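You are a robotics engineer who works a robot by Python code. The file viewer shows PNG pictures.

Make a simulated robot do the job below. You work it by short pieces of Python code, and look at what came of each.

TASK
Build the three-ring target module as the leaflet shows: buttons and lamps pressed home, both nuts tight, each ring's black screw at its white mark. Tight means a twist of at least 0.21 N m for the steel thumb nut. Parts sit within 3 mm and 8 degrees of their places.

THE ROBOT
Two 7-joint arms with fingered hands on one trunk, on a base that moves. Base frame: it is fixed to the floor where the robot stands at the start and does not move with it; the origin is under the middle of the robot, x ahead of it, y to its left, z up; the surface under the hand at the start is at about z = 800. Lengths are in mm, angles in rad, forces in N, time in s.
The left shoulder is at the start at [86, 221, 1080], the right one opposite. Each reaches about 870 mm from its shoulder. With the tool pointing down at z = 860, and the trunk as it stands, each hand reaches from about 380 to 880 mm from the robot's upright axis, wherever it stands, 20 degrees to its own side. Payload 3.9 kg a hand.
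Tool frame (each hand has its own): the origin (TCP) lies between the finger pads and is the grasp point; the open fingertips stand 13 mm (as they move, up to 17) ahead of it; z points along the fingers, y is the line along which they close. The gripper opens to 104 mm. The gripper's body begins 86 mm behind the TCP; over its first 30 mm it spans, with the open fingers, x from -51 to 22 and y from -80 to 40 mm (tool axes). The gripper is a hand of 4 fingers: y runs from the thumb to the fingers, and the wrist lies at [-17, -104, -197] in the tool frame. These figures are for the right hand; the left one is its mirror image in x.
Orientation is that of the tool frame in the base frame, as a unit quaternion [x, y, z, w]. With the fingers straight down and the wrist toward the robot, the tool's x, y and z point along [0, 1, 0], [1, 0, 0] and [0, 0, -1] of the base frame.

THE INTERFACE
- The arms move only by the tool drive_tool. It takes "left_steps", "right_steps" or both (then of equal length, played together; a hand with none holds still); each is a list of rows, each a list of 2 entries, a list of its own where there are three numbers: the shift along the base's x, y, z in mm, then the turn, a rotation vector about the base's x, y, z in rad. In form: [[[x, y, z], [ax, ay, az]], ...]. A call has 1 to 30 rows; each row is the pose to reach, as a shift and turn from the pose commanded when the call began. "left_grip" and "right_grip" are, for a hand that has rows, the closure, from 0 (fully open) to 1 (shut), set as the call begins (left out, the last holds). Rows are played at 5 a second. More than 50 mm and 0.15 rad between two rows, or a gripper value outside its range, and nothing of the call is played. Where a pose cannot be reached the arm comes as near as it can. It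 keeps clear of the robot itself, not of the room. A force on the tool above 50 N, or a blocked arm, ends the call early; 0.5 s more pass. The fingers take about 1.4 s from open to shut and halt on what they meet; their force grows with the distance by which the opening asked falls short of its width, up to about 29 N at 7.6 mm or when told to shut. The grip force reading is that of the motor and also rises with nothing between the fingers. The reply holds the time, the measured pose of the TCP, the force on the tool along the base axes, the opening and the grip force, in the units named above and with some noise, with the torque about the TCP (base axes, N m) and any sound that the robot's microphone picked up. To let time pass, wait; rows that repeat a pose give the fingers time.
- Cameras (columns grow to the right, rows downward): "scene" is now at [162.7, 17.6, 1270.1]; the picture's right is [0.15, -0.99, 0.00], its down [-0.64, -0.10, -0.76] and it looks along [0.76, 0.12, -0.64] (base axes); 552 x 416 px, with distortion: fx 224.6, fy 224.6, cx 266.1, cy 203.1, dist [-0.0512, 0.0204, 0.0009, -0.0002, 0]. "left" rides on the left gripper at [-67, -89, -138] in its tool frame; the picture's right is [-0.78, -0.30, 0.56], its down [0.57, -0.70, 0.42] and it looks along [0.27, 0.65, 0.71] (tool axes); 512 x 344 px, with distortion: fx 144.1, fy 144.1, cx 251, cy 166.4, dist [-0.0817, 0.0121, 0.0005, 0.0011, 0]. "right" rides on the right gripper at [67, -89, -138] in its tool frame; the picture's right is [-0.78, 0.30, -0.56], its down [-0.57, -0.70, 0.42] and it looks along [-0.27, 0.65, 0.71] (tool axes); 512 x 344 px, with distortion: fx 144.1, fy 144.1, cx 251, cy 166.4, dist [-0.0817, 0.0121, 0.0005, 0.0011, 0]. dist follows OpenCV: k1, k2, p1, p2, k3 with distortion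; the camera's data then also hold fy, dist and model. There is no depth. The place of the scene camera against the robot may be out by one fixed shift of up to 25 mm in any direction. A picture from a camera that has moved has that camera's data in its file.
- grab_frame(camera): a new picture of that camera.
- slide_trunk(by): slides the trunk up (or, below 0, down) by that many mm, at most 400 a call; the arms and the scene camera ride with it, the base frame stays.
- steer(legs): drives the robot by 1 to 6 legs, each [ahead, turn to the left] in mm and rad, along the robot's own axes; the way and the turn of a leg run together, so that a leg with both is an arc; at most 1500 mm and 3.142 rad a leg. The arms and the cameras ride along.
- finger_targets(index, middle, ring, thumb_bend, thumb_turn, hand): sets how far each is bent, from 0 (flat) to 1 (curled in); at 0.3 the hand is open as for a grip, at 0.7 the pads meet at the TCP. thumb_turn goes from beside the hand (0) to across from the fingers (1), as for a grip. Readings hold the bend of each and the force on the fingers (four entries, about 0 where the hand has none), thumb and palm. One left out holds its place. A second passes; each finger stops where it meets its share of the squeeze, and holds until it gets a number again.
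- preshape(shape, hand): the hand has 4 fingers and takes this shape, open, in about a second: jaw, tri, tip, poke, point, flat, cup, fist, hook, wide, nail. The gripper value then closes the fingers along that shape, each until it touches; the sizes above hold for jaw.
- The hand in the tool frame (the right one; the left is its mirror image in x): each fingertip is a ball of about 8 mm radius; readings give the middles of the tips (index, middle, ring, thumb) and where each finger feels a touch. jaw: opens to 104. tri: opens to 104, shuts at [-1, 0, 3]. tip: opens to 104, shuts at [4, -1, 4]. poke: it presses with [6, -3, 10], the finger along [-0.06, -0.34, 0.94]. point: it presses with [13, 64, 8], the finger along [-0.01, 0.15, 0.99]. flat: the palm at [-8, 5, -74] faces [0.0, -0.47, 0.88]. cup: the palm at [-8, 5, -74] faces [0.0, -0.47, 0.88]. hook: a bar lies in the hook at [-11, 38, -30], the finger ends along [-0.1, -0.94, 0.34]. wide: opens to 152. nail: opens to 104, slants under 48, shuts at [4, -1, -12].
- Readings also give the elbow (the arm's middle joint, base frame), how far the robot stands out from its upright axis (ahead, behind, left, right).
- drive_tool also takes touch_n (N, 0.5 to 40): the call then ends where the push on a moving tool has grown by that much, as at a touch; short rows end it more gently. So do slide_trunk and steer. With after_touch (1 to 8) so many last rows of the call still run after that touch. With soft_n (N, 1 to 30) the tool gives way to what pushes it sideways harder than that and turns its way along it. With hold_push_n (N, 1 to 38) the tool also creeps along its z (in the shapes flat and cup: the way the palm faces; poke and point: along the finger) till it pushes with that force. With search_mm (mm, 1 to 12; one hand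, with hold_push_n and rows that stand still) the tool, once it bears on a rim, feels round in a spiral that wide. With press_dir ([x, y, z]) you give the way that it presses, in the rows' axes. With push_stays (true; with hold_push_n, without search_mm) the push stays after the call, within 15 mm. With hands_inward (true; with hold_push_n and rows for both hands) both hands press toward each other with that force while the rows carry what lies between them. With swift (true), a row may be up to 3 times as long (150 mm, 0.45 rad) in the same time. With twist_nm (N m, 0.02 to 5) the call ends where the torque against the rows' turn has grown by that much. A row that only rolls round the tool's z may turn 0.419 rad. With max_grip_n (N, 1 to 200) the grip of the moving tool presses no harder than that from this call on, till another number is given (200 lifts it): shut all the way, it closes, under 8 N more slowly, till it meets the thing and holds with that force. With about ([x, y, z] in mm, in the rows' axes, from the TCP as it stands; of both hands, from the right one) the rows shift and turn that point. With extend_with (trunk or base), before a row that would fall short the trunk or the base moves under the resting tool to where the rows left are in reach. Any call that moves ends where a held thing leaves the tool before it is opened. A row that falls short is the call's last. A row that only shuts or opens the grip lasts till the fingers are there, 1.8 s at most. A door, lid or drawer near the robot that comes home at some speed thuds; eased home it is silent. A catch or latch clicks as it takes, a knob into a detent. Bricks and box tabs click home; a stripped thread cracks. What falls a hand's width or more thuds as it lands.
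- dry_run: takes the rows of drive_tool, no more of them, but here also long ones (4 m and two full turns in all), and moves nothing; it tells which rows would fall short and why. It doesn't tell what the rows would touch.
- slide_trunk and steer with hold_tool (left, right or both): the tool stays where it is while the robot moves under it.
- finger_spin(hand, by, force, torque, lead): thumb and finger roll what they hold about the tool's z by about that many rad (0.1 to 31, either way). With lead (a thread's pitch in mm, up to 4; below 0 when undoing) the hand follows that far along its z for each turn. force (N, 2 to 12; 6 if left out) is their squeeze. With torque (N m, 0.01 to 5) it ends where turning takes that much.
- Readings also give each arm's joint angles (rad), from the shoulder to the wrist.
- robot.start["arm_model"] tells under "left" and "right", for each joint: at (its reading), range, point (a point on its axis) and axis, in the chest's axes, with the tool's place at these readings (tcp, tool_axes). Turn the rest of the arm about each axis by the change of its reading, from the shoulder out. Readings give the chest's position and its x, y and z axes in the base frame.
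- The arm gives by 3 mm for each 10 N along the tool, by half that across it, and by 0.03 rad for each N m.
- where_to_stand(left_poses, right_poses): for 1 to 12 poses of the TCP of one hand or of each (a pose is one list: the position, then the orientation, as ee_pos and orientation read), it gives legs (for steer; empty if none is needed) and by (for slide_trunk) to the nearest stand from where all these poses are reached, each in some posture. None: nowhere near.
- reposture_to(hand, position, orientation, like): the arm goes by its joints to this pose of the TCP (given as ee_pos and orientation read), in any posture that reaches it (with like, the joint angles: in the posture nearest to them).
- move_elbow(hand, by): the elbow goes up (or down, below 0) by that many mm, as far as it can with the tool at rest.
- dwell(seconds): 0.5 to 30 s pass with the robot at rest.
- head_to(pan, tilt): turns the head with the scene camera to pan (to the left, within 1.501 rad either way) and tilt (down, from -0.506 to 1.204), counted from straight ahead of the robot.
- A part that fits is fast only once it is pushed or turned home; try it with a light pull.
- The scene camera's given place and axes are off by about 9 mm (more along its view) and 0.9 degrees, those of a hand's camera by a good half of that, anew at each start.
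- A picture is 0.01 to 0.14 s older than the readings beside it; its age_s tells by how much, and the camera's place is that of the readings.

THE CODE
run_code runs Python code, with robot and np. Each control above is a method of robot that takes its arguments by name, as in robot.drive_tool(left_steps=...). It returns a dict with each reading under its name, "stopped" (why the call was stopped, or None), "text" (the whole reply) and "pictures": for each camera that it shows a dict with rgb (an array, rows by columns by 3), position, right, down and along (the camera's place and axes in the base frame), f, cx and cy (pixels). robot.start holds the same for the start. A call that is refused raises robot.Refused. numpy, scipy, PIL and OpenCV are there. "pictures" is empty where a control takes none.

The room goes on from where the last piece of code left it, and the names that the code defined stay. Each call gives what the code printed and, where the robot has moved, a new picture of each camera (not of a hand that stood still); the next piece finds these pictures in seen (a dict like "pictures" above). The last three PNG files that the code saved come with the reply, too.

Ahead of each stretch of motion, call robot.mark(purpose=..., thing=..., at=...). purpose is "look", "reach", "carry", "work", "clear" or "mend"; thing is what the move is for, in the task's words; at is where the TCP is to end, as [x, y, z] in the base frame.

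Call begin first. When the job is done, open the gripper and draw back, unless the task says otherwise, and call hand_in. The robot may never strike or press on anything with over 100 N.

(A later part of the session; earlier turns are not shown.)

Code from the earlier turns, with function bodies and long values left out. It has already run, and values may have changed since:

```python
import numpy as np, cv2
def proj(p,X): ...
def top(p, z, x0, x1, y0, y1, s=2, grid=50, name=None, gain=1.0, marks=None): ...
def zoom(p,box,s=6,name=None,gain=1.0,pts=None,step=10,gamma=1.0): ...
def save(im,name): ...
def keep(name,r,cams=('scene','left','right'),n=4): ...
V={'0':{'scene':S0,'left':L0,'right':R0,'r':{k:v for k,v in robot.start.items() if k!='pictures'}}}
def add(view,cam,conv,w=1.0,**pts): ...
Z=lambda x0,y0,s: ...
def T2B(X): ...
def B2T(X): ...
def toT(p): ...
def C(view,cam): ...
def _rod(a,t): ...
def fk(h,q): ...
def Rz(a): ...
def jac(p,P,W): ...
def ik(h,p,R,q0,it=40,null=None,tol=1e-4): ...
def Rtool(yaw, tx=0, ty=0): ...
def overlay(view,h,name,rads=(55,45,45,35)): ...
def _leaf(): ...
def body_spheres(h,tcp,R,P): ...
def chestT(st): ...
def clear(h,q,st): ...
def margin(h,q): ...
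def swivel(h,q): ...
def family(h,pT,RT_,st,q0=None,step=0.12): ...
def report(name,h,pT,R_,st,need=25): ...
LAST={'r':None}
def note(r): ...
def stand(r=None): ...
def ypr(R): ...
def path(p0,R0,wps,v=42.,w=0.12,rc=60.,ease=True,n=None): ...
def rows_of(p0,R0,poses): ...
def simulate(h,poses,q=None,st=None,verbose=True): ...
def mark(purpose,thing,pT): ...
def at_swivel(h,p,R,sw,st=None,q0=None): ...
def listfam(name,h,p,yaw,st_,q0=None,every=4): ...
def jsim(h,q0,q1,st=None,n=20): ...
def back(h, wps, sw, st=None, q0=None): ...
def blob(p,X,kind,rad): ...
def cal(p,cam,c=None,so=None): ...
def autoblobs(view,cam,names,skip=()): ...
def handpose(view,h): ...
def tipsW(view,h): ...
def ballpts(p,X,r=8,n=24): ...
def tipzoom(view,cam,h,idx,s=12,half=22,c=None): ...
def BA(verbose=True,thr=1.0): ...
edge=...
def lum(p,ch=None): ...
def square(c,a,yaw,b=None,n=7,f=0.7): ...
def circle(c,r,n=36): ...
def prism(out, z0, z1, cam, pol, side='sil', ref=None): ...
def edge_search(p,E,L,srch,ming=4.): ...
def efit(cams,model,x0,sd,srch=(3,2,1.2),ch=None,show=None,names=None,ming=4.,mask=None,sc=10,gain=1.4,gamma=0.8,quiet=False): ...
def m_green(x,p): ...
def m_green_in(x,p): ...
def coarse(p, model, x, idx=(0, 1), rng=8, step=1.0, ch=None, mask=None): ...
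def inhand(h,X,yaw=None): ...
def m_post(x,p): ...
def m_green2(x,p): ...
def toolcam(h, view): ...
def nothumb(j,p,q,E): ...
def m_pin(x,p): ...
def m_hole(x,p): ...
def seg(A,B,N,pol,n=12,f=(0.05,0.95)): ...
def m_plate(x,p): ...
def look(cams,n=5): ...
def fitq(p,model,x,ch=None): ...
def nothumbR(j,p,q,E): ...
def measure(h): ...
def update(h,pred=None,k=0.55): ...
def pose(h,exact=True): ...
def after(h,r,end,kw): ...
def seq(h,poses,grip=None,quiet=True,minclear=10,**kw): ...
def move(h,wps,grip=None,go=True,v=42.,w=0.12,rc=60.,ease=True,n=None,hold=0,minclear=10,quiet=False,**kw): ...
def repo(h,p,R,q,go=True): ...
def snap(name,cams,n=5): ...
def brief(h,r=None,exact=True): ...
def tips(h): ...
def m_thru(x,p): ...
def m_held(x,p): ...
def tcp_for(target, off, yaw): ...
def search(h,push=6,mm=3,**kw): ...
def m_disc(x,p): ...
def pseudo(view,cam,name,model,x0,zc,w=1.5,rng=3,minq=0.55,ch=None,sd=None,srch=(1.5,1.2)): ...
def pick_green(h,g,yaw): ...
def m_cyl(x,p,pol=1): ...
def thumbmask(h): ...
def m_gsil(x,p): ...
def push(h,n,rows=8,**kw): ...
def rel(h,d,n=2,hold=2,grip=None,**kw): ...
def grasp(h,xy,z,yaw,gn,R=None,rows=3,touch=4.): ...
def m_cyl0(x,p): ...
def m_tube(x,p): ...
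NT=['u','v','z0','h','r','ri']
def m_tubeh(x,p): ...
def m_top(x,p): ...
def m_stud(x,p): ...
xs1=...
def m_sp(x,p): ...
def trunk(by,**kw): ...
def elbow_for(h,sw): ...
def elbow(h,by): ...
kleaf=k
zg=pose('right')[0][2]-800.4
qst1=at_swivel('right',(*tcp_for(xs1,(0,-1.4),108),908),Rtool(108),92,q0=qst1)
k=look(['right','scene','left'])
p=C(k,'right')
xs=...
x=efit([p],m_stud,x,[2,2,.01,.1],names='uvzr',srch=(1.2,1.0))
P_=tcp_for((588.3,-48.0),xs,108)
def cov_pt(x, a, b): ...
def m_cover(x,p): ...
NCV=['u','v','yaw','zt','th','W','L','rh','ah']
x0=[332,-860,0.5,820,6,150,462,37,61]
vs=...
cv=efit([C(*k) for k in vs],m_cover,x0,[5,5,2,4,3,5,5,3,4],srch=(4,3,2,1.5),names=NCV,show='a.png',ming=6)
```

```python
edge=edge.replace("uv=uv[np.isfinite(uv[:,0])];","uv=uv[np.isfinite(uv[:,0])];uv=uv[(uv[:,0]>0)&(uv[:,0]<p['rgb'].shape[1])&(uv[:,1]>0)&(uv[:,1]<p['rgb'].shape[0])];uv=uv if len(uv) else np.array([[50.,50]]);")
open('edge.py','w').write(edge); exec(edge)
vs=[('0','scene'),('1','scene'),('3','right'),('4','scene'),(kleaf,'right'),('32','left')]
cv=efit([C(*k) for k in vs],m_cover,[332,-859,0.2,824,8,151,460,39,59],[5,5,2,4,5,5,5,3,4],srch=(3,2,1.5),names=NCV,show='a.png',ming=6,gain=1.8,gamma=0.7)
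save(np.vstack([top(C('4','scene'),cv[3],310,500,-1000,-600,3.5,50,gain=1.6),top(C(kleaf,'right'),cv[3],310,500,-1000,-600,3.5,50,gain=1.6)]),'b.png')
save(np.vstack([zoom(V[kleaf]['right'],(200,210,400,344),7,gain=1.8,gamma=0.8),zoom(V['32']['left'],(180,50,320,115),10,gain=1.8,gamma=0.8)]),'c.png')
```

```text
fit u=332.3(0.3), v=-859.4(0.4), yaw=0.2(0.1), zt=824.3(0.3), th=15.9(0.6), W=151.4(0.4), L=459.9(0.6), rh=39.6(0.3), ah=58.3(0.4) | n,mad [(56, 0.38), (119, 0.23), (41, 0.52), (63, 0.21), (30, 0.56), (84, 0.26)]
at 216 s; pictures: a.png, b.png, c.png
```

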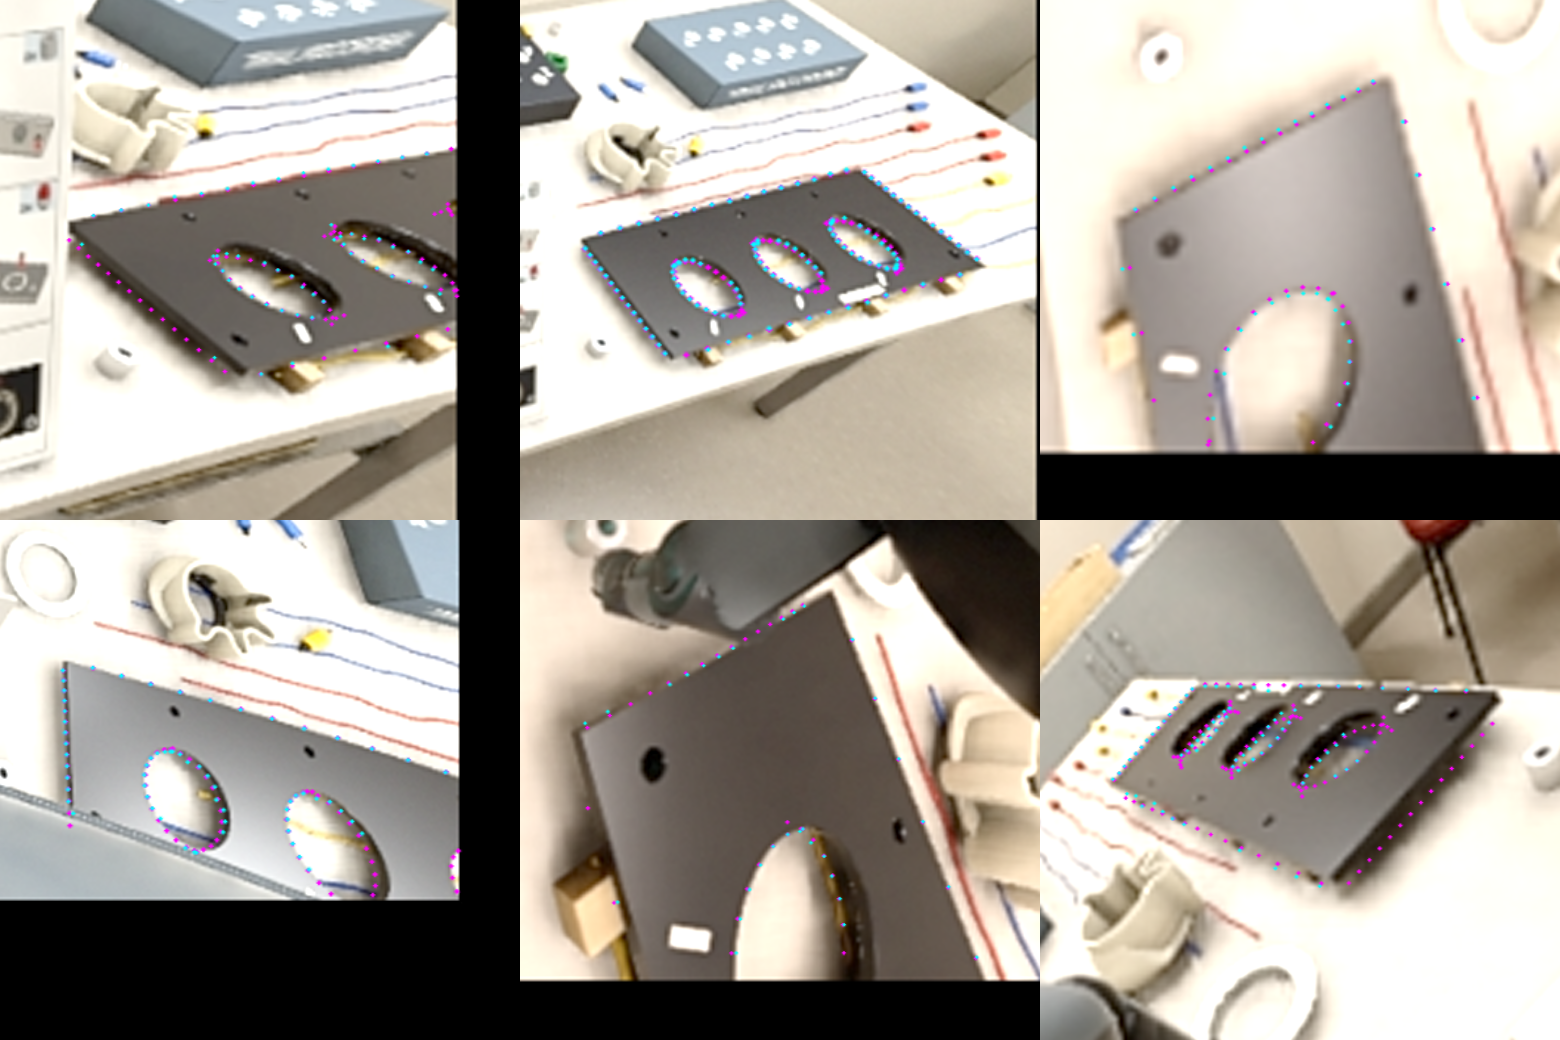

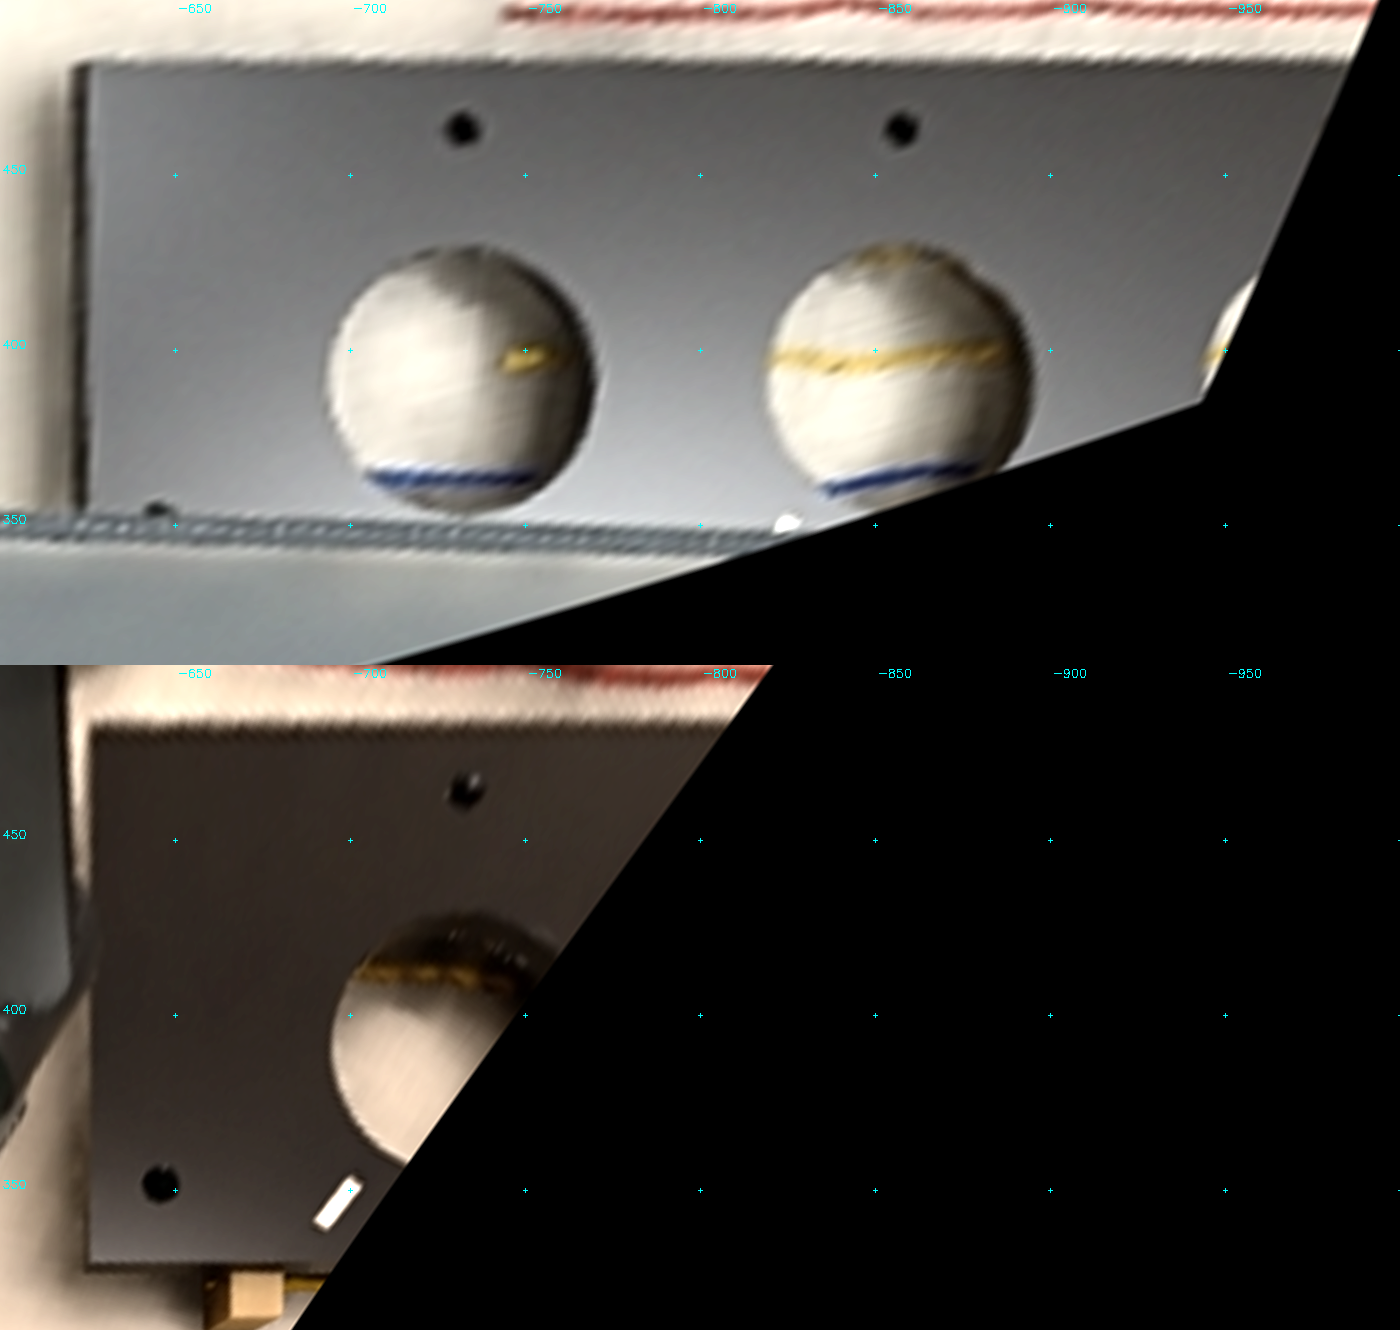

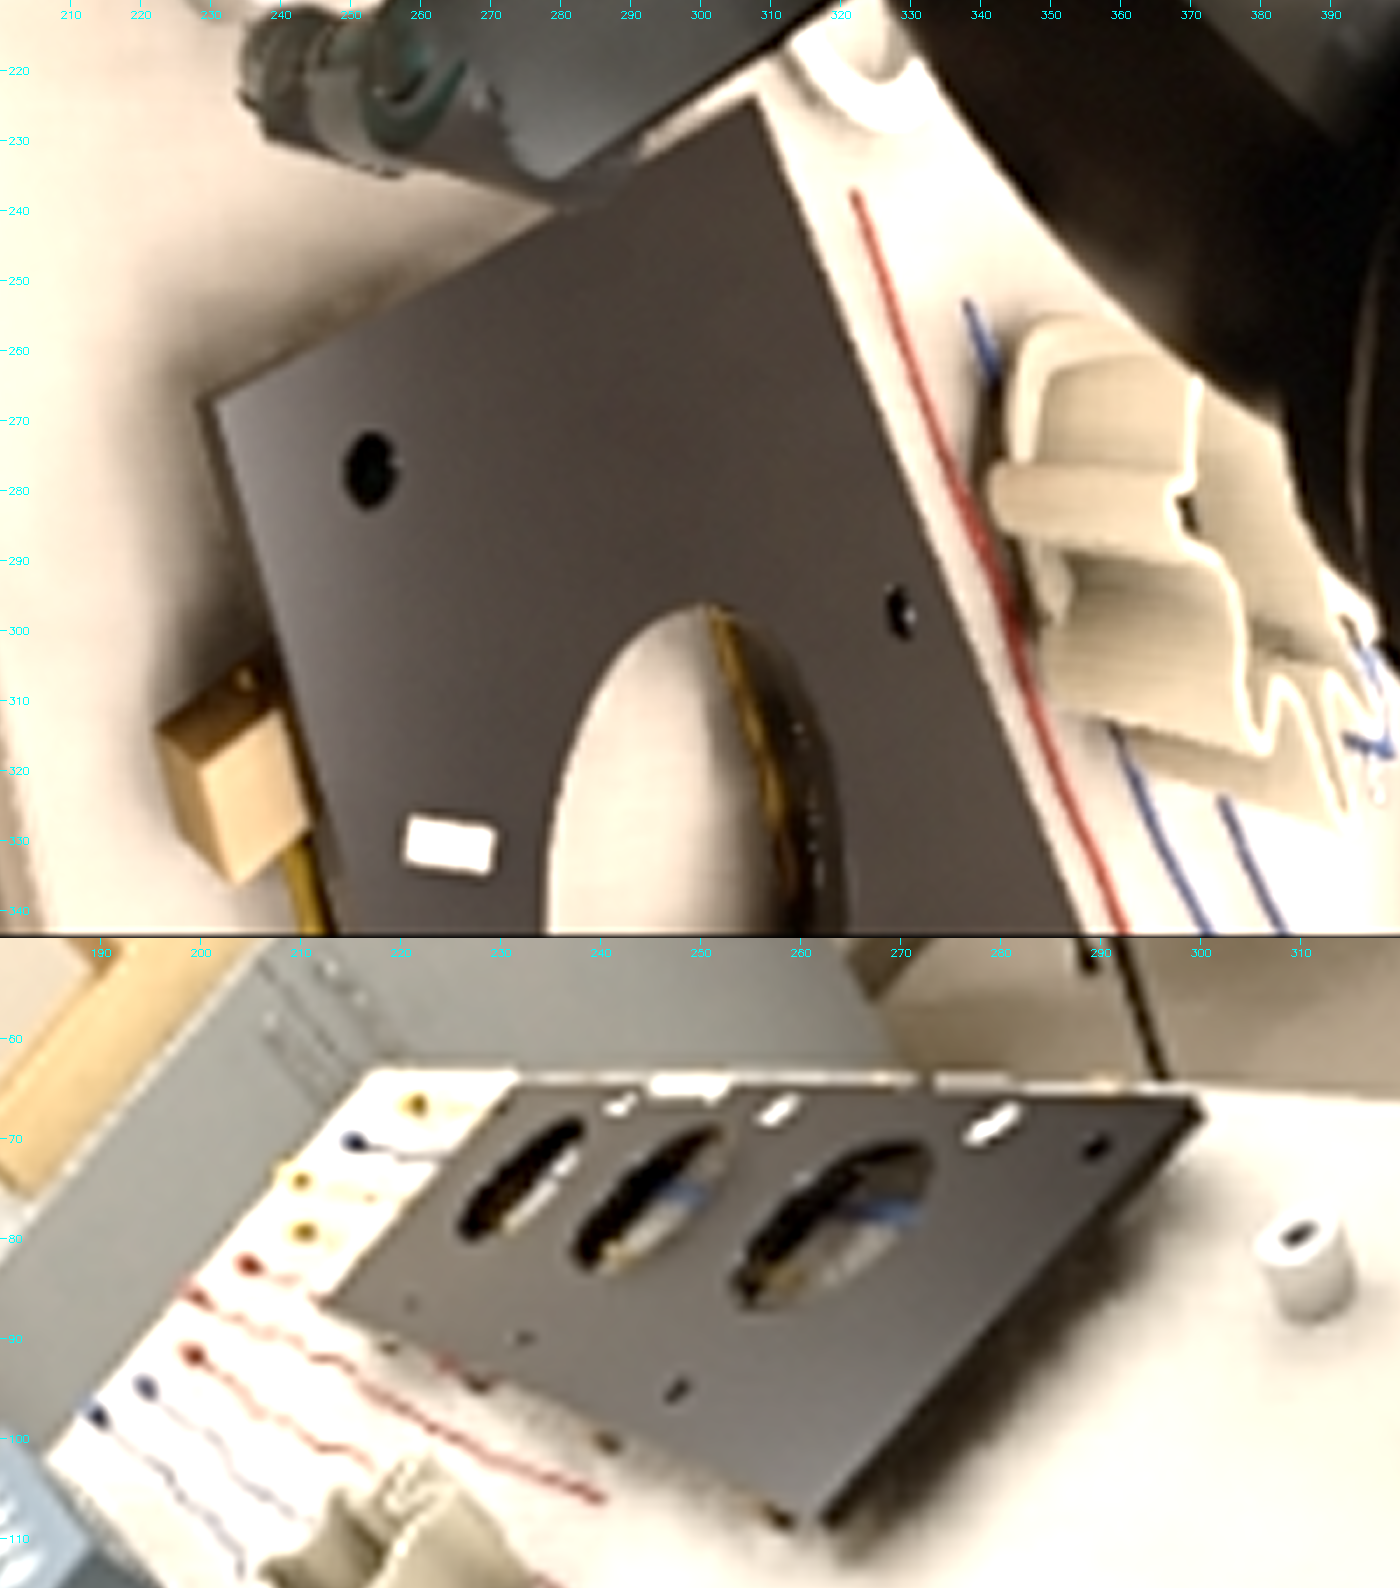

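```python
st=stand(); print(st)
CS=np.array([456.5,-857.3]); CT=np.array([691.5,-260])
for cz in (1353,1420):
    st_=(*st[:3],cz)
    listfam('cov src','right',(*CS,824),0,st_,np.array([-0.4,1.0,-0.3,1.8,0.3,-0.8,0.8]),7)
    listfam('cov tgt','right',(*CT,850),0,st_,np.array([0.9,0.5,-1.6,1.7,-0.3,-0.8,1.8]),5)
```

```text
(np.float64(209.8800472326527), np.float64(-291.7036437441594), np.float64(-0.023481776934763887), np.float64(1354.9))
cov src right chest 1353
   sw   87 [-0.72, 0.81, 0.18, 1.34, -1.21, 0.52, 1.85] [301. 396.  91.]
   sw   98 [-0.76, 0.95, 0.02, 1.37, -0.91, 0.39, 1.72] [301. 396.  91.]
   sw  106 [-0.77, 1.06, -0.11, 1.41, -0.6, 0.29, 1.52] [301. 396.  91.]
   sw  112 [-0.78, 1.14, -0.2, 1.47, -0.28, 0.22, 1.29] [301. 396.  91.]
   sw  117 [-0.78, 1.2, -0.26, 1.53, 0.03, 0.17, 1.04] [301. 396.  91.]
   sw  120 [-0.78, 1.25, -0.29, 1.59, 0.34, 0.12, 0.77] [301. 396.  90.]
   sw  123 [-0.78, 1.28, -0.29, 1.64, 0.65, 0.09, 0.5] [301. 396.  90.]
   sw  126 [-0.78, 1.32, -0.29, 1.69, 0.96, 0.06, 0.22] [301. 396.  90.]
   sw  129 [-0.77, 1.35, -0.27, 1.71, 1.27, 0.04, -0.06] [301. 395.  90.]
   sw  135 [-0.73, 1.43, -0.33, 1.73, 1.57, 0.07, -0.28] [301. 395.  91.]
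   sw  148 [-0.55, 1.57, -0.63, 1.74, 1.67, 0.22, -0.24] [301. 395.  90.]
cov tgt right chest 1353
   sw   21 [0.25, 0.17, -1.04, 1.49, -0.3, -1.17, 1.19] [-43. 161. 117.]
   sw   34 [0.38, 0.28, -1.19, 1.52, -0.18, -1.2, 1.35] [-41. 161. 117.]
   sw   46 [0.53, 0.36, -1.34, 1.55, -0.07, -1.21, 1.51] [-15. 161. 117.]
   sw   59 [0.68, 0.42, -1.5, 1.58, 0.04, -1.21, 1.66] [ 13. 161. 117.]
   sw   71 [0.84, 0.44, -1.67, 1.6, 0.14, -1.19, 1.82] [ 40. 161. 117.]
   sw   84 [1.01, 0.44, -1.83, 1.62, 0.23, -1.15, 1.98] [ 58. 161. 117.]
   sw   96 [1.17, 0.41, -2.0, 1.63, 0.32, -1.1, 2.13] [ 66. 161. 117.]
   sw  109 [1.33, 0.35, -2.16, 1.64, 0.4, -1.03, 2.29] [ 70. 161. 117.]
   sw  122 [1.47, 0.26, -2.3, 1.65, 0.47, -0.95, 2.46] [ 71. 161. 117.]
   sw  136 [1.61, 0.15, -2.44, 1.65, 0.52, -0.86, 2.63] [ 71. 161. 117.]
cov src right chest 1420
   sw   74 [-0.53, 0.62, 0.22, 1.08, -1.29, 0.59, 1.65] [301. 396.  91.]
   sw   86 [-0.56, 0.76, 0.01, 1.1, -0.99, 0.47, 1.56] [301. 396.  91.]
   sw   96 [-0.57, 0.87, -0.16, 1.14, -0.67, 0.37, 1.42] [301. 396.  91.]
   sw  104 [-0.57, 0.96, -0.3, 1.2, -0.36, 0.29, 1.22] [301. 396.  91.]
   sw  110 [-0.56, 1.04, -0.41, 1.26, -0.04, 0.24, 1.0] [301. 396.  90.]
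   sw  116 [-0.55, 1.1, -0.48, 1.33, 0.28, 0.19, 0.75] [301. 396.  90.]
   sw  121 [-0.53, 1.15, -0.54, 1.39, 0.59, 0.16, 0.49] [301. 396.  90.]
   sw  127 [-0.5, 1.21, -0.59, 1.44, 0.91, 0.15, 0.24] [301. 396.  90.]
   sw  134 [-0.44, 1.28, -0.69, 1.48, 1.23, 0.17, 0.0] [301. 396.  90.]
   sw  146 [-0.28, 1.38, -0.92, 1.5, 1.47, 0.26, -0.12] [301. 395.  90.]
cov tgt right chest 1420
   sw   22 [0.27, 0.13, -1.08, 1.24, -0.35, -0.99, 1.32] [-19. 161. 117.]
   sw   35 [0.39, 0.22, -1.25, 1.27, -0.23, -1.03, 1.47] [ -7. 161. 117.]
   sw   48 [0.53, 0.28, -1.43, 1.3, -0.12, -1.05, 1.62] [ 12. 161. 117.]
   sw   61 [0.67, 0.32, -1.6, 1.32, -0.01, -1.05, 1.77] [ 32. 161. 117.]
   sw   74 [0.82, 0.33, -1.78, 1.34, 0.1, -1.04, 1.93] [ 49. 161. 117.]
   sw   88 [0.97, 0.31, -1.96, 1.36, 0.2, -1.01, 2.09] [ 60. 161. 117.]
   sw  101 [1.12, 0.26, -2.13, 1.38, 0.29, -0.97, 2.25] [ 66. 161. 117.]
   sw  115 [1.25, 0.19, -2.3, 1.39, 0.38, -0.91, 2.41] [ 68. 161. 117.]
   sw  129 [1.38, 0.09, -2.46, 1.4, 0.46, -0.84, 2.58] [ 69. 161. 117.]
at 216 s; pictures: none, as the robot has not moved
```

```python
R0_=Rtool(0)
cw=[((*CT,850),R0_),((*CT,925),R0_),((680,-600,925),R0_),((*CS,925),R0_),((*CS,824),R0_)]
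for cz in (1353,1290):
  st_=(*st[:3],cz)
  for sw in (80,90,100):
    q=at_swivel('right',*cw[0],sw,st_,q0=np.array([1.01, 0.44, -1.83, 1.62, 0.23, -1.15, 1.98]))
    o=simulate('right',path(*cw[0],cw[1:],rc=50),q,st_); print('   q6',np.round([x[0][5] for x in o][::2],2).tolist(),'q5',np.round([x[0][4] for x in o][::2],1).tolist())
```

```text
sim right 23 rows: ik err 0.0 min clear leaf/wall/table [ 63. 161.  91.] swivel [ 81.  86.  97. 111. 125. 130.  98.  89.  88.] margin 0.01 q end [-0.73, 0.83, 0.16, 1.34, -1.18, 0.51, 1.84]
   q6 [-1.2, -1.25, -1.15, -1.0, -0.8, -0.59, -0.41, -0.23, 0.25, 0.45, 0.5, 0.51] q5 [0.2, 0.3, 0.2, 0.1, 0.0, -0.1, -0.3, -1.0, -1.4, -1.2, -1.2, -1.2]
sim right 23 rows: ik err 0.0 min clear leaf/wall/table [ 67. 161.  91.] swivel [ 89.  94. 104. 115. 127. 130.  98.  89.  88.] margin 0.00 q end [-0.73, 0.83, 0.16, 1.34, -1.18, 0.51, 1.84]
   q6 [-1.17, -1.21, -1.12, -0.97, -0.78, -0.58, -0.41, -0.23, 0.24, 0.45, 0.5, 0.51] q5 [0.3, 0.3, 0.2, 0.1, 0.0, -0.1, -0.4, -1.0, -1.4, -1.2, -1.2, -1.2]
sim right 23 rows: ik err 0.0 min clear leaf/wall/table [ 70. 161.  91.] swivel [ 99. 104. 112. 122. 130. 130.  98.  89.  88.] margin 0.01 q end [-0.73, 0.83, 0.16, 1.34, -1.18, 0.51, 1.84]
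   q6 [-1.12, -1.15, -1.07, -0.93, -0.75, -0.56, -0.41, -0.24, 0.24, 0.45, 0.5, 0.51] q5 [0.4, 0.4, 0.3, 0.1, -0.0, -0.2, -0.5, -1.0, -1.4, -1.2, -1.2, -1.2]
sim right 23 rows: ik err 20.1 min clear leaf/wall/table [ 58. 161.  90.] swivel [ 80.  84.  95. 108. 123. 125. 132. 164. 168.] margin 0.00 q end [1.19, 1.87, -2.57, 1.91, 1.69, 0.46, -0.1]
   q6 [-1.31, -1.36, -1.25, -1.08, -0.86, -0.63, -0.41, -0.14, -0.04, 0.11, 0.26, 0.46] q5 [0.3, 0.4, 0.3, 0.3, 0.2, 0.2, -0.1, -0.8, 0.0, 0.5, 1.5, 1.7]
sim right 23 rows: ik err 20.1 min clear leaf/wall/table [ 68. 161.  90.] swivel [ 90.  94. 102. 112. 123. 125. 132. 164. 168.] margin 0.00 q end [1.19, 1.87, -2.57, 1.91, 1.69, 0.46, -0.1]
   q6 [-1.26, -1.3, -1.19, -1.03, -0.82, -0.61, -0.4, -0.15, -0.04, 0.11, 0.26, 0.46] q5 [0.4, 0.4, 0.3, 0.3, 0.2, 0.1, -0.1, -0.7, 0.0, 0.5, 1.5, 1.7]
sim right 23 rows: ik err 14.8 min clear leaf/wall/table [ 70. 161.  90.] swivel [ 99. 103. 109. 117. 124. 125. 132. 164. 168.] margin 0.00 q end [1.19, 1.87, -2.57, 1.91, 1.69, 0.46, -0.1]
   q6 [-1.2, -1.22, -1.13, -0.98, -0.78, -0.58, -0.4, -0.16, 0.02, 0.1, 0.26, 0.46] q5 [0.4, 0.5, 0.4, 0.2, 0.1, 0.1, -0.1, -0.6, -0.3, 0.5, 1.5, 1.7]
at 216 s; pictures: none, as the robot has not moved
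```

```python
st_=stand()
F=family('right',(*CS,824),R0_,st_,q0=np.array([-0.5,0.5,0.3,1.7,1.2,-0.7,-0.6]),step=0.06)
for q in F[::6]: print('sw %4.0f'%swivel('right',q),np.round(q,2).tolist())
for sw in (60,80,95):
    q=min(F,key=lambda q:abs(swivel('right',q)-sw))
    o=simulate('right',path((*CS,824),R0_,[((*CS,925),R0_),((680,-600,925),R0_),((690,-450,925),R0_)],rc=50),q,st_); print('   q6',np.round([x[0][5] for x in o][::2],2).tolist())
    o=simulate('right',path((690,-450,925),R0_,[((*CT,925),R0_),((*CT,850),R0_)],rc=50),o[-1][0],st_)
q=at_swivel('right',(690,-450,925),R0_,108,q0=np.array([0.8, 0.9, -1.4, 1.9, 0.3, -1.1, 1.6])); print(np.round(q,2))
o=simulate('right',path((690,-450,925),R0_,[((*CT,925),R0_),((*CT,850),R0_)],rc=50),q,st_)
```

```text
sw  -29 [0.38, -0.04, 1.64, 1.61, 0.29, -1.56, -1.55]
sw  -16 [0.19, -0.06, 1.43, 1.64, 0.44, -1.5, -1.41]
sw   -2 [0.01, -0.04, 1.21, 1.67, 0.59, -1.42, -1.27]
sw   12 [-0.18, 0.02, 1.01, 1.68, 0.73, -1.31, -1.13]
sw   26 [-0.34, 0.13, 0.81, 1.7, 0.87, -1.18, -1.01]
sw   42 [-0.49, 0.27, 0.63, 1.7, 0.99, -1.03, -0.89]
sw   58 [-0.61, 0.45, 0.47, 1.71, 1.12, -0.85, -0.77]
sw   74 [-0.7, 0.64, 0.32, 1.71, 1.23, -0.67, -0.67]
sw   91 [-0.77, 0.85, 0.17, 1.71, 1.34, -0.47, -0.57]
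sw  108 [-0.8, 1.07, 0.02, 1.71, 1.45, -0.27, -0.49]
sw  124 [-0.79, 1.27, -0.15, 1.72, 1.58, -0.08, -0.43]
sw  131 [-0.75, 1.36, -0.21, 1.71, 1.84, -0.04, -0.61]
sw  133 [-0.74, 1.39, -0.21, 1.69, 2.1, -0.05, -0.84]
sw  136 [-0.71, 1.41, -0.22, 1.66, 2.37, -0.08, -1.08]
sim right 16 rows: ik err 0.0 min clear leaf/wall/table [ -9. 162. 111.] swivel [61. 61. 54. 44. 32. 20. 10.  1. -0.] margin 0.36 q end [-0.18, 0.05, -0.4, 1.97, -0.23, -1.17, 0.35]
   q6 [-0.85, -0.95, -0.97, -1.01, -1.07, -1.12, -1.15, -1.17]
sim right 8 rows: ik err 0.0 min clear leaf/wall/table [-44. 161. 116.] swivel [ -3.  -7. -11. -14. -15. -16. -15. -15. -15.] margin 0.19 q end [-0.05, -0.19, -0.67, 1.41, -0.63, -1.01, 0.8]
sim right 16 rows: ik err 0.0 min clear leaf/wall/table [  7. 162. 111.] swivel [80. 80. 73. 60. 47. 35. 24. 15. 13.] margin 0.27 q end [-0.13, 0.26, -0.5, 1.98, -0.15, -1.19, 0.54]
   q6 [-0.62, -0.7, -0.74, -0.84, -0.96, -1.05, -1.12, -1.18]
sim right 8 rows: ik err 0.0 min clear leaf/wall/table [-47. 161. 116.] swivel [11.  6.  3. -0. -2. -3. -2. -2. -2.] margin 0.35 q end [0.05, -0.05, -0.8, 1.44, -0.51, -1.08, 0.94]
sim right 16 rows: ik err 0.1 min clear leaf/wall/table [ 15. 162. 111.] swivel [94. 94. 84. 69. 55. 43. 31. 22. 21.] margin 0.17 q end [-0.09, 0.37, -0.56, 1.99, -0.11, -1.19, 0.65]
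   q6 [-0.45, -0.51, -0.59, -0.74, -0.89, -1.01, -1.1, -1.18]
sim right 8 rows: ik err 0.0 min clear leaf/wall/table [-45. 161. 117.] swivel [18. 14. 10.  7.  5.  4.  5.  5.  5.] margin 0.42 q end [0.11, 0.02, -0.87, 1.45, -0.45, -1.11, 1.02]
[ 1.2  1.1 -2.   2.1  0.1 -0.9  2. ]
sim right 8 rows: ik err 0.0 min clear leaf/wall/table [ 65. 161. 117.] swivel [106. 103. 100.  98.  96.  94.  94.  94.  94.] margin 0.44 q end [1.13, 0.42, -1.97, 1.62, 0.3, -1.11, 2.1]
at 216 s; pictures: none, as the robot has not moved
```

```python
qsrc=at_swivel('right',(*CS,915),R0_,78,q0=np.array([-0.7, 0.64, 0.32, 1.71, 1.23, -0.67, -0.67])); print(np.round(qsrc,2))
p0,R0=pose('right')
o=simulate('right',path(p0,R0,[((p0[0],p0[1],900),R0),((650,-250,930),Rtool(100)),((660,-620,940),Rtool(70))],rc=40,v=45))
jsim('right',o[-1][0],qsrc)
o2=simulate('right',path((660,-620,940),Rtool(70),[((*CS,915),R0_)]),o[-1][0]); print(np.round([x[0][5] for x in o2],2).tolist())
```

```text
[-0.9  0.7  0.5  2.   1.2 -0.7 -0.5]
sim right 17 rows: ik err 0.0 min clear leaf/wall/table [ 69. 209. 115.] swivel [ 82.  86.  90.  94.  99. 105. 111. 116. 119. 119.] margin 0.35 q end [0.83, 1.53, -1.38, 1.86, 2.2, -0.59, -1.24]
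joint path: min clear [143. 213. 139.] tcp [[660.0, -620.0, 940.0], [655.0, -550.0, 918.0], [653.0, -532.0, 912.0], [640.0, -593.0, 905.0], [570.0, -730.0, 898.0]]
sim right 12 rows: ik err 17.9 min clear leaf/wall/table [214. 221. 169.] swivel [121. 129. 139. 143. 143. 143. 143.] margin 0.00 q end [-1.15, 1.61, 0.22, 1.75, 2.86, -0.14, -1.38]
[-0.55, -0.46, -0.39, -0.32, -0.27, -0.25, -0.22, -0.19, -0.17, -0.16, -0.15, -0.14]
at 216 s; pictures: none, as the robot has not moved
```

```python
mark('clear','spacer',(588,-48,900))
r=rel('right',(0,0,1),n=1,hold=2,grip=0.62)
mark('reach','cover',(*CS,824))
p0,R0=pose('right')
r=move('right',[((p0[0],p0[1],900),R0),((650,-250,935),Rtool(100)),((660,-520,950),Rtool(80))],rc=40,v=45)
qsrc=at_swivel('right',(*CS,945),R0_,78,q0=qsrc)
m=jsim('right',np.array(LAST['r']['right_joint angles']),qsrc)
if m[0]>40:
    r=repo('right',(*CS,945),R0_,qsrc)
    k1=look(['right','scene','left'])
    zoom(V[k1]['right'],(0,0,512,344),3,'a.png',gain=1.6,gamma=0.8,step=20)
```

```text
R t 216.7 [588.4 -48.5 826.6] ypr [108.    0.2   0.1] F [ 0.   0.  -0.6] M [0.0, 0.01, -0.05] gap 31.1 gf 0.0 [0.1, 0.1, 0.0, 0.1, 0.1, 0.1] sw 80 q6 -0.63 mg 0.30
sim right 14 rows: ik err 0.1 min clear leaf/wall/table [ 69. 209. 116.] swivel [ 82.  87.  91.  95. 100. 106. 111. 112.] margin 0.35 q end [0.96, 1.4, -1.46, 1.99, 1.96, -0.58, -1.01]
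R t 220.1 [ 659.8 -519.3  949.8] ypr [80.  -0.3 -0.1] F [ 0.  -0.4 -0.1] M [0.01, -0.0, 0.0] gap 39.0 gf 0.1 [0.0, 0.0, 0.1, 0.1, 0.0, 0.1] sw 111 q6 -0.58 mg 0.52
joint path: min clear [101. 205. 164.] tcp [[659.0, -518.0, 950.0], [655.0, -462.0, 944.0], [661.0, -469.0, 947.0], [651.0, -559.0, 938.0], [576.0, -720.0, 926.0]]
joint path: min clear [101. 205. 164.] tcp [[659.0, -518.0, 950.0], [655.0, -462.0, 944.0], [661.0, -469.0, 947.0], [651.0, -559.0, 938.0], [576.0, -720.0, 926.0]]
R t 224.0 [ 456.3 -857.5  944.9] ypr [ 0. -0. -0.] F [-0.1  0.6  0.4] M [-0.04, 0.01, 0.03] gap 39.0 gf 0.1 [0.0, 0.2, 0.0, 0.1, 0.1, 0.1] sw 79 q6 -0.78 mg 0.22
at 224 s; pictures: scene, right, a.png
```

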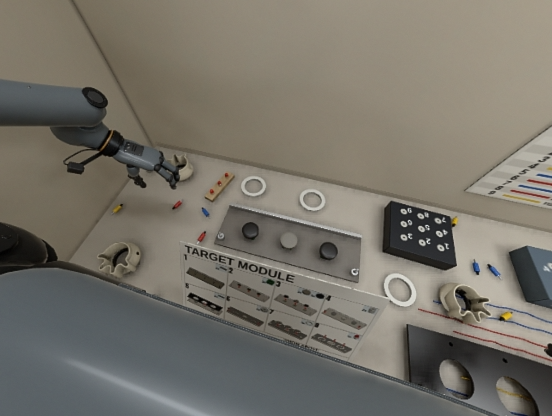

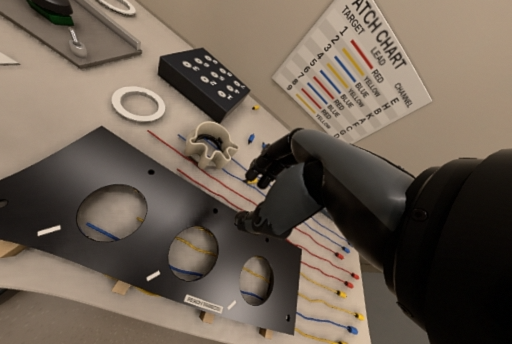

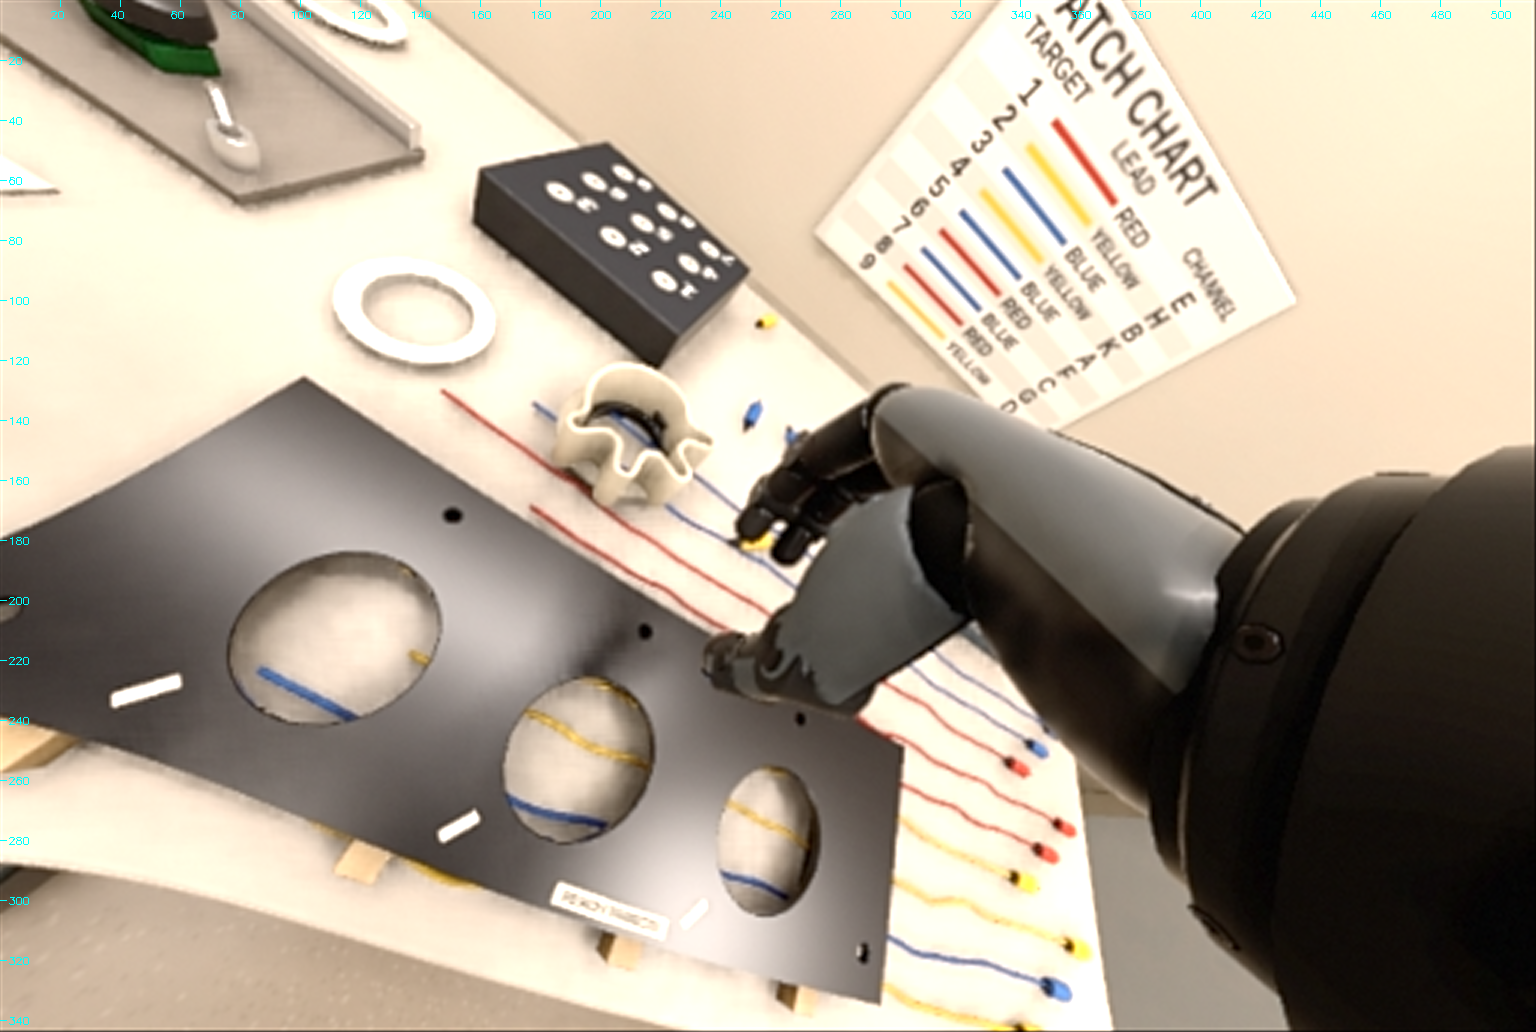

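```python
def cover_local(W=150.,L=464.,rh=38.,ah=61.,sa=20.5,sb=212.,la=132.5,rs=5.,rl=4.6,pitch=125.):
    # list of (points, outward normals of the solid, kind)
    P,N=square((0,0),W,0,L,n=15,f=0.92); out=[(P+[W/2,0],N,'out')]
    for b in (pitch,0,-pitch):
        P,N=circle((ah,b),rh,28); out.append((P,-N,'big'))
        P,N=circle((la,b),rl,10); out.append((P,-N,'small'))
    for b in (sb,-sb):
        P,N=circle((sa,b),rs,10); out.append((P,-N,'stud'))
    return out
def cover_E(O,R,p,loc,th=8.,sides=False,pol=dict(out=1,big=1,small=-1,stud=0)):
    rows=[]
    for P,N,kind in loc:
        X=np.column_stack([P,np.zeros(len(P))])@R.T+O; Nn=np.column_stack([N,np.zeros(len(N))])@R.T
        d=p['position']-X; fr=(d*Nn).sum(1)/np.linalg.norm(d,axis=1)
        use=(fr<0.01) if kind in('out','big') else np.ones(len(P),bool)
        rows.append(np.column_stack([X,Nn,np.full(len(P),pol[kind]),use,np.cross(R[:,2],Nn)]))
    return np.vstack(rows)
def m_cov2(x,p):
    u,v,yaw,zt,W,L,rh,ah,sa,sb,la,rs,rl,pitch=x
    return cover_E(np.array([u,v,zt]),Rz(np.radians(yaw)),p,cover_local(W,L,rh,ah,sa,sb,la,rs,rl,pitch))
N2=['u','v','yaw','zt','W','L','rh','ah','sa','sb','la','rs','rl','pitch']
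r_=move('right',[((*CS,870),R0_)],grip=0.36,v=30)
k2=look(['right'])
vs=[(k1,'right'),(k2,'right'),(kleaf,'right'),('4','scene'),('1','scene'),('32','left')]
cv=efit([C(*k) for k in vs],m_cov2,[331,-857.3,0.1,824,150.5,464,38,61,21,212,132.5,5,4.6,125],[4,4,1,3,3,4,2,3,3,3,3,1,1,1],srch=(2.5,1.8,1.3),names=N2,show='a.png',ming=5,gain=1.8,gamma=0.7)
save(top(C(k1,'right'),cv[3],310,500,-1110,-610,3.2,50,gain=1.5),'b.png')
zoom(V[k2]['right'],(100,130,340,344),6,'c.png',gain=1.7,gamma=0.8,step=20)
```

```text
sim right 5 rows: ik err 0.0 min clear leaf/wall/table [305. 395. 136.] swivel [79. 79. 79. 79. 78. 78.] margin 0.24 q end [-0.81, 0.71, 0.37, 1.85, 1.24, -0.68, -0.55]
R t 225.3 [ 456.4 -857.8  870.3] ypr [ 0. -0.  0.] F [-0.5 -0.  -0.4] M [-0.01, 0.03, 0.01] gap 65.2 gf 0.1 [0.1, 0.0, 0.1, 0.0, 0.1, 0.0] sw 78 q6 -0.68 mg 0.35
fit u=333.5(0.2), v=-856.8(0.1), yaw=0.0(0.0), zt=824.8(0.1), W=149.6(0.3), L=464.0(0.4), rh=37.4(0.1), ah=57.3(0.3), sa=17.5(0.3), sb=212.0(0.2), la=129.2(0.3), rs=4.8(0.1), rl=4.5(0.1), pitch=125.1(0.1) | n,mad [(107, 0.13), (101, 0.26), (34, 0.22), (61, 0.17), (109, 0.24), (86, 0.23)]
at 225 s; pictures: scene, right, a.png, b.png, c.png
```

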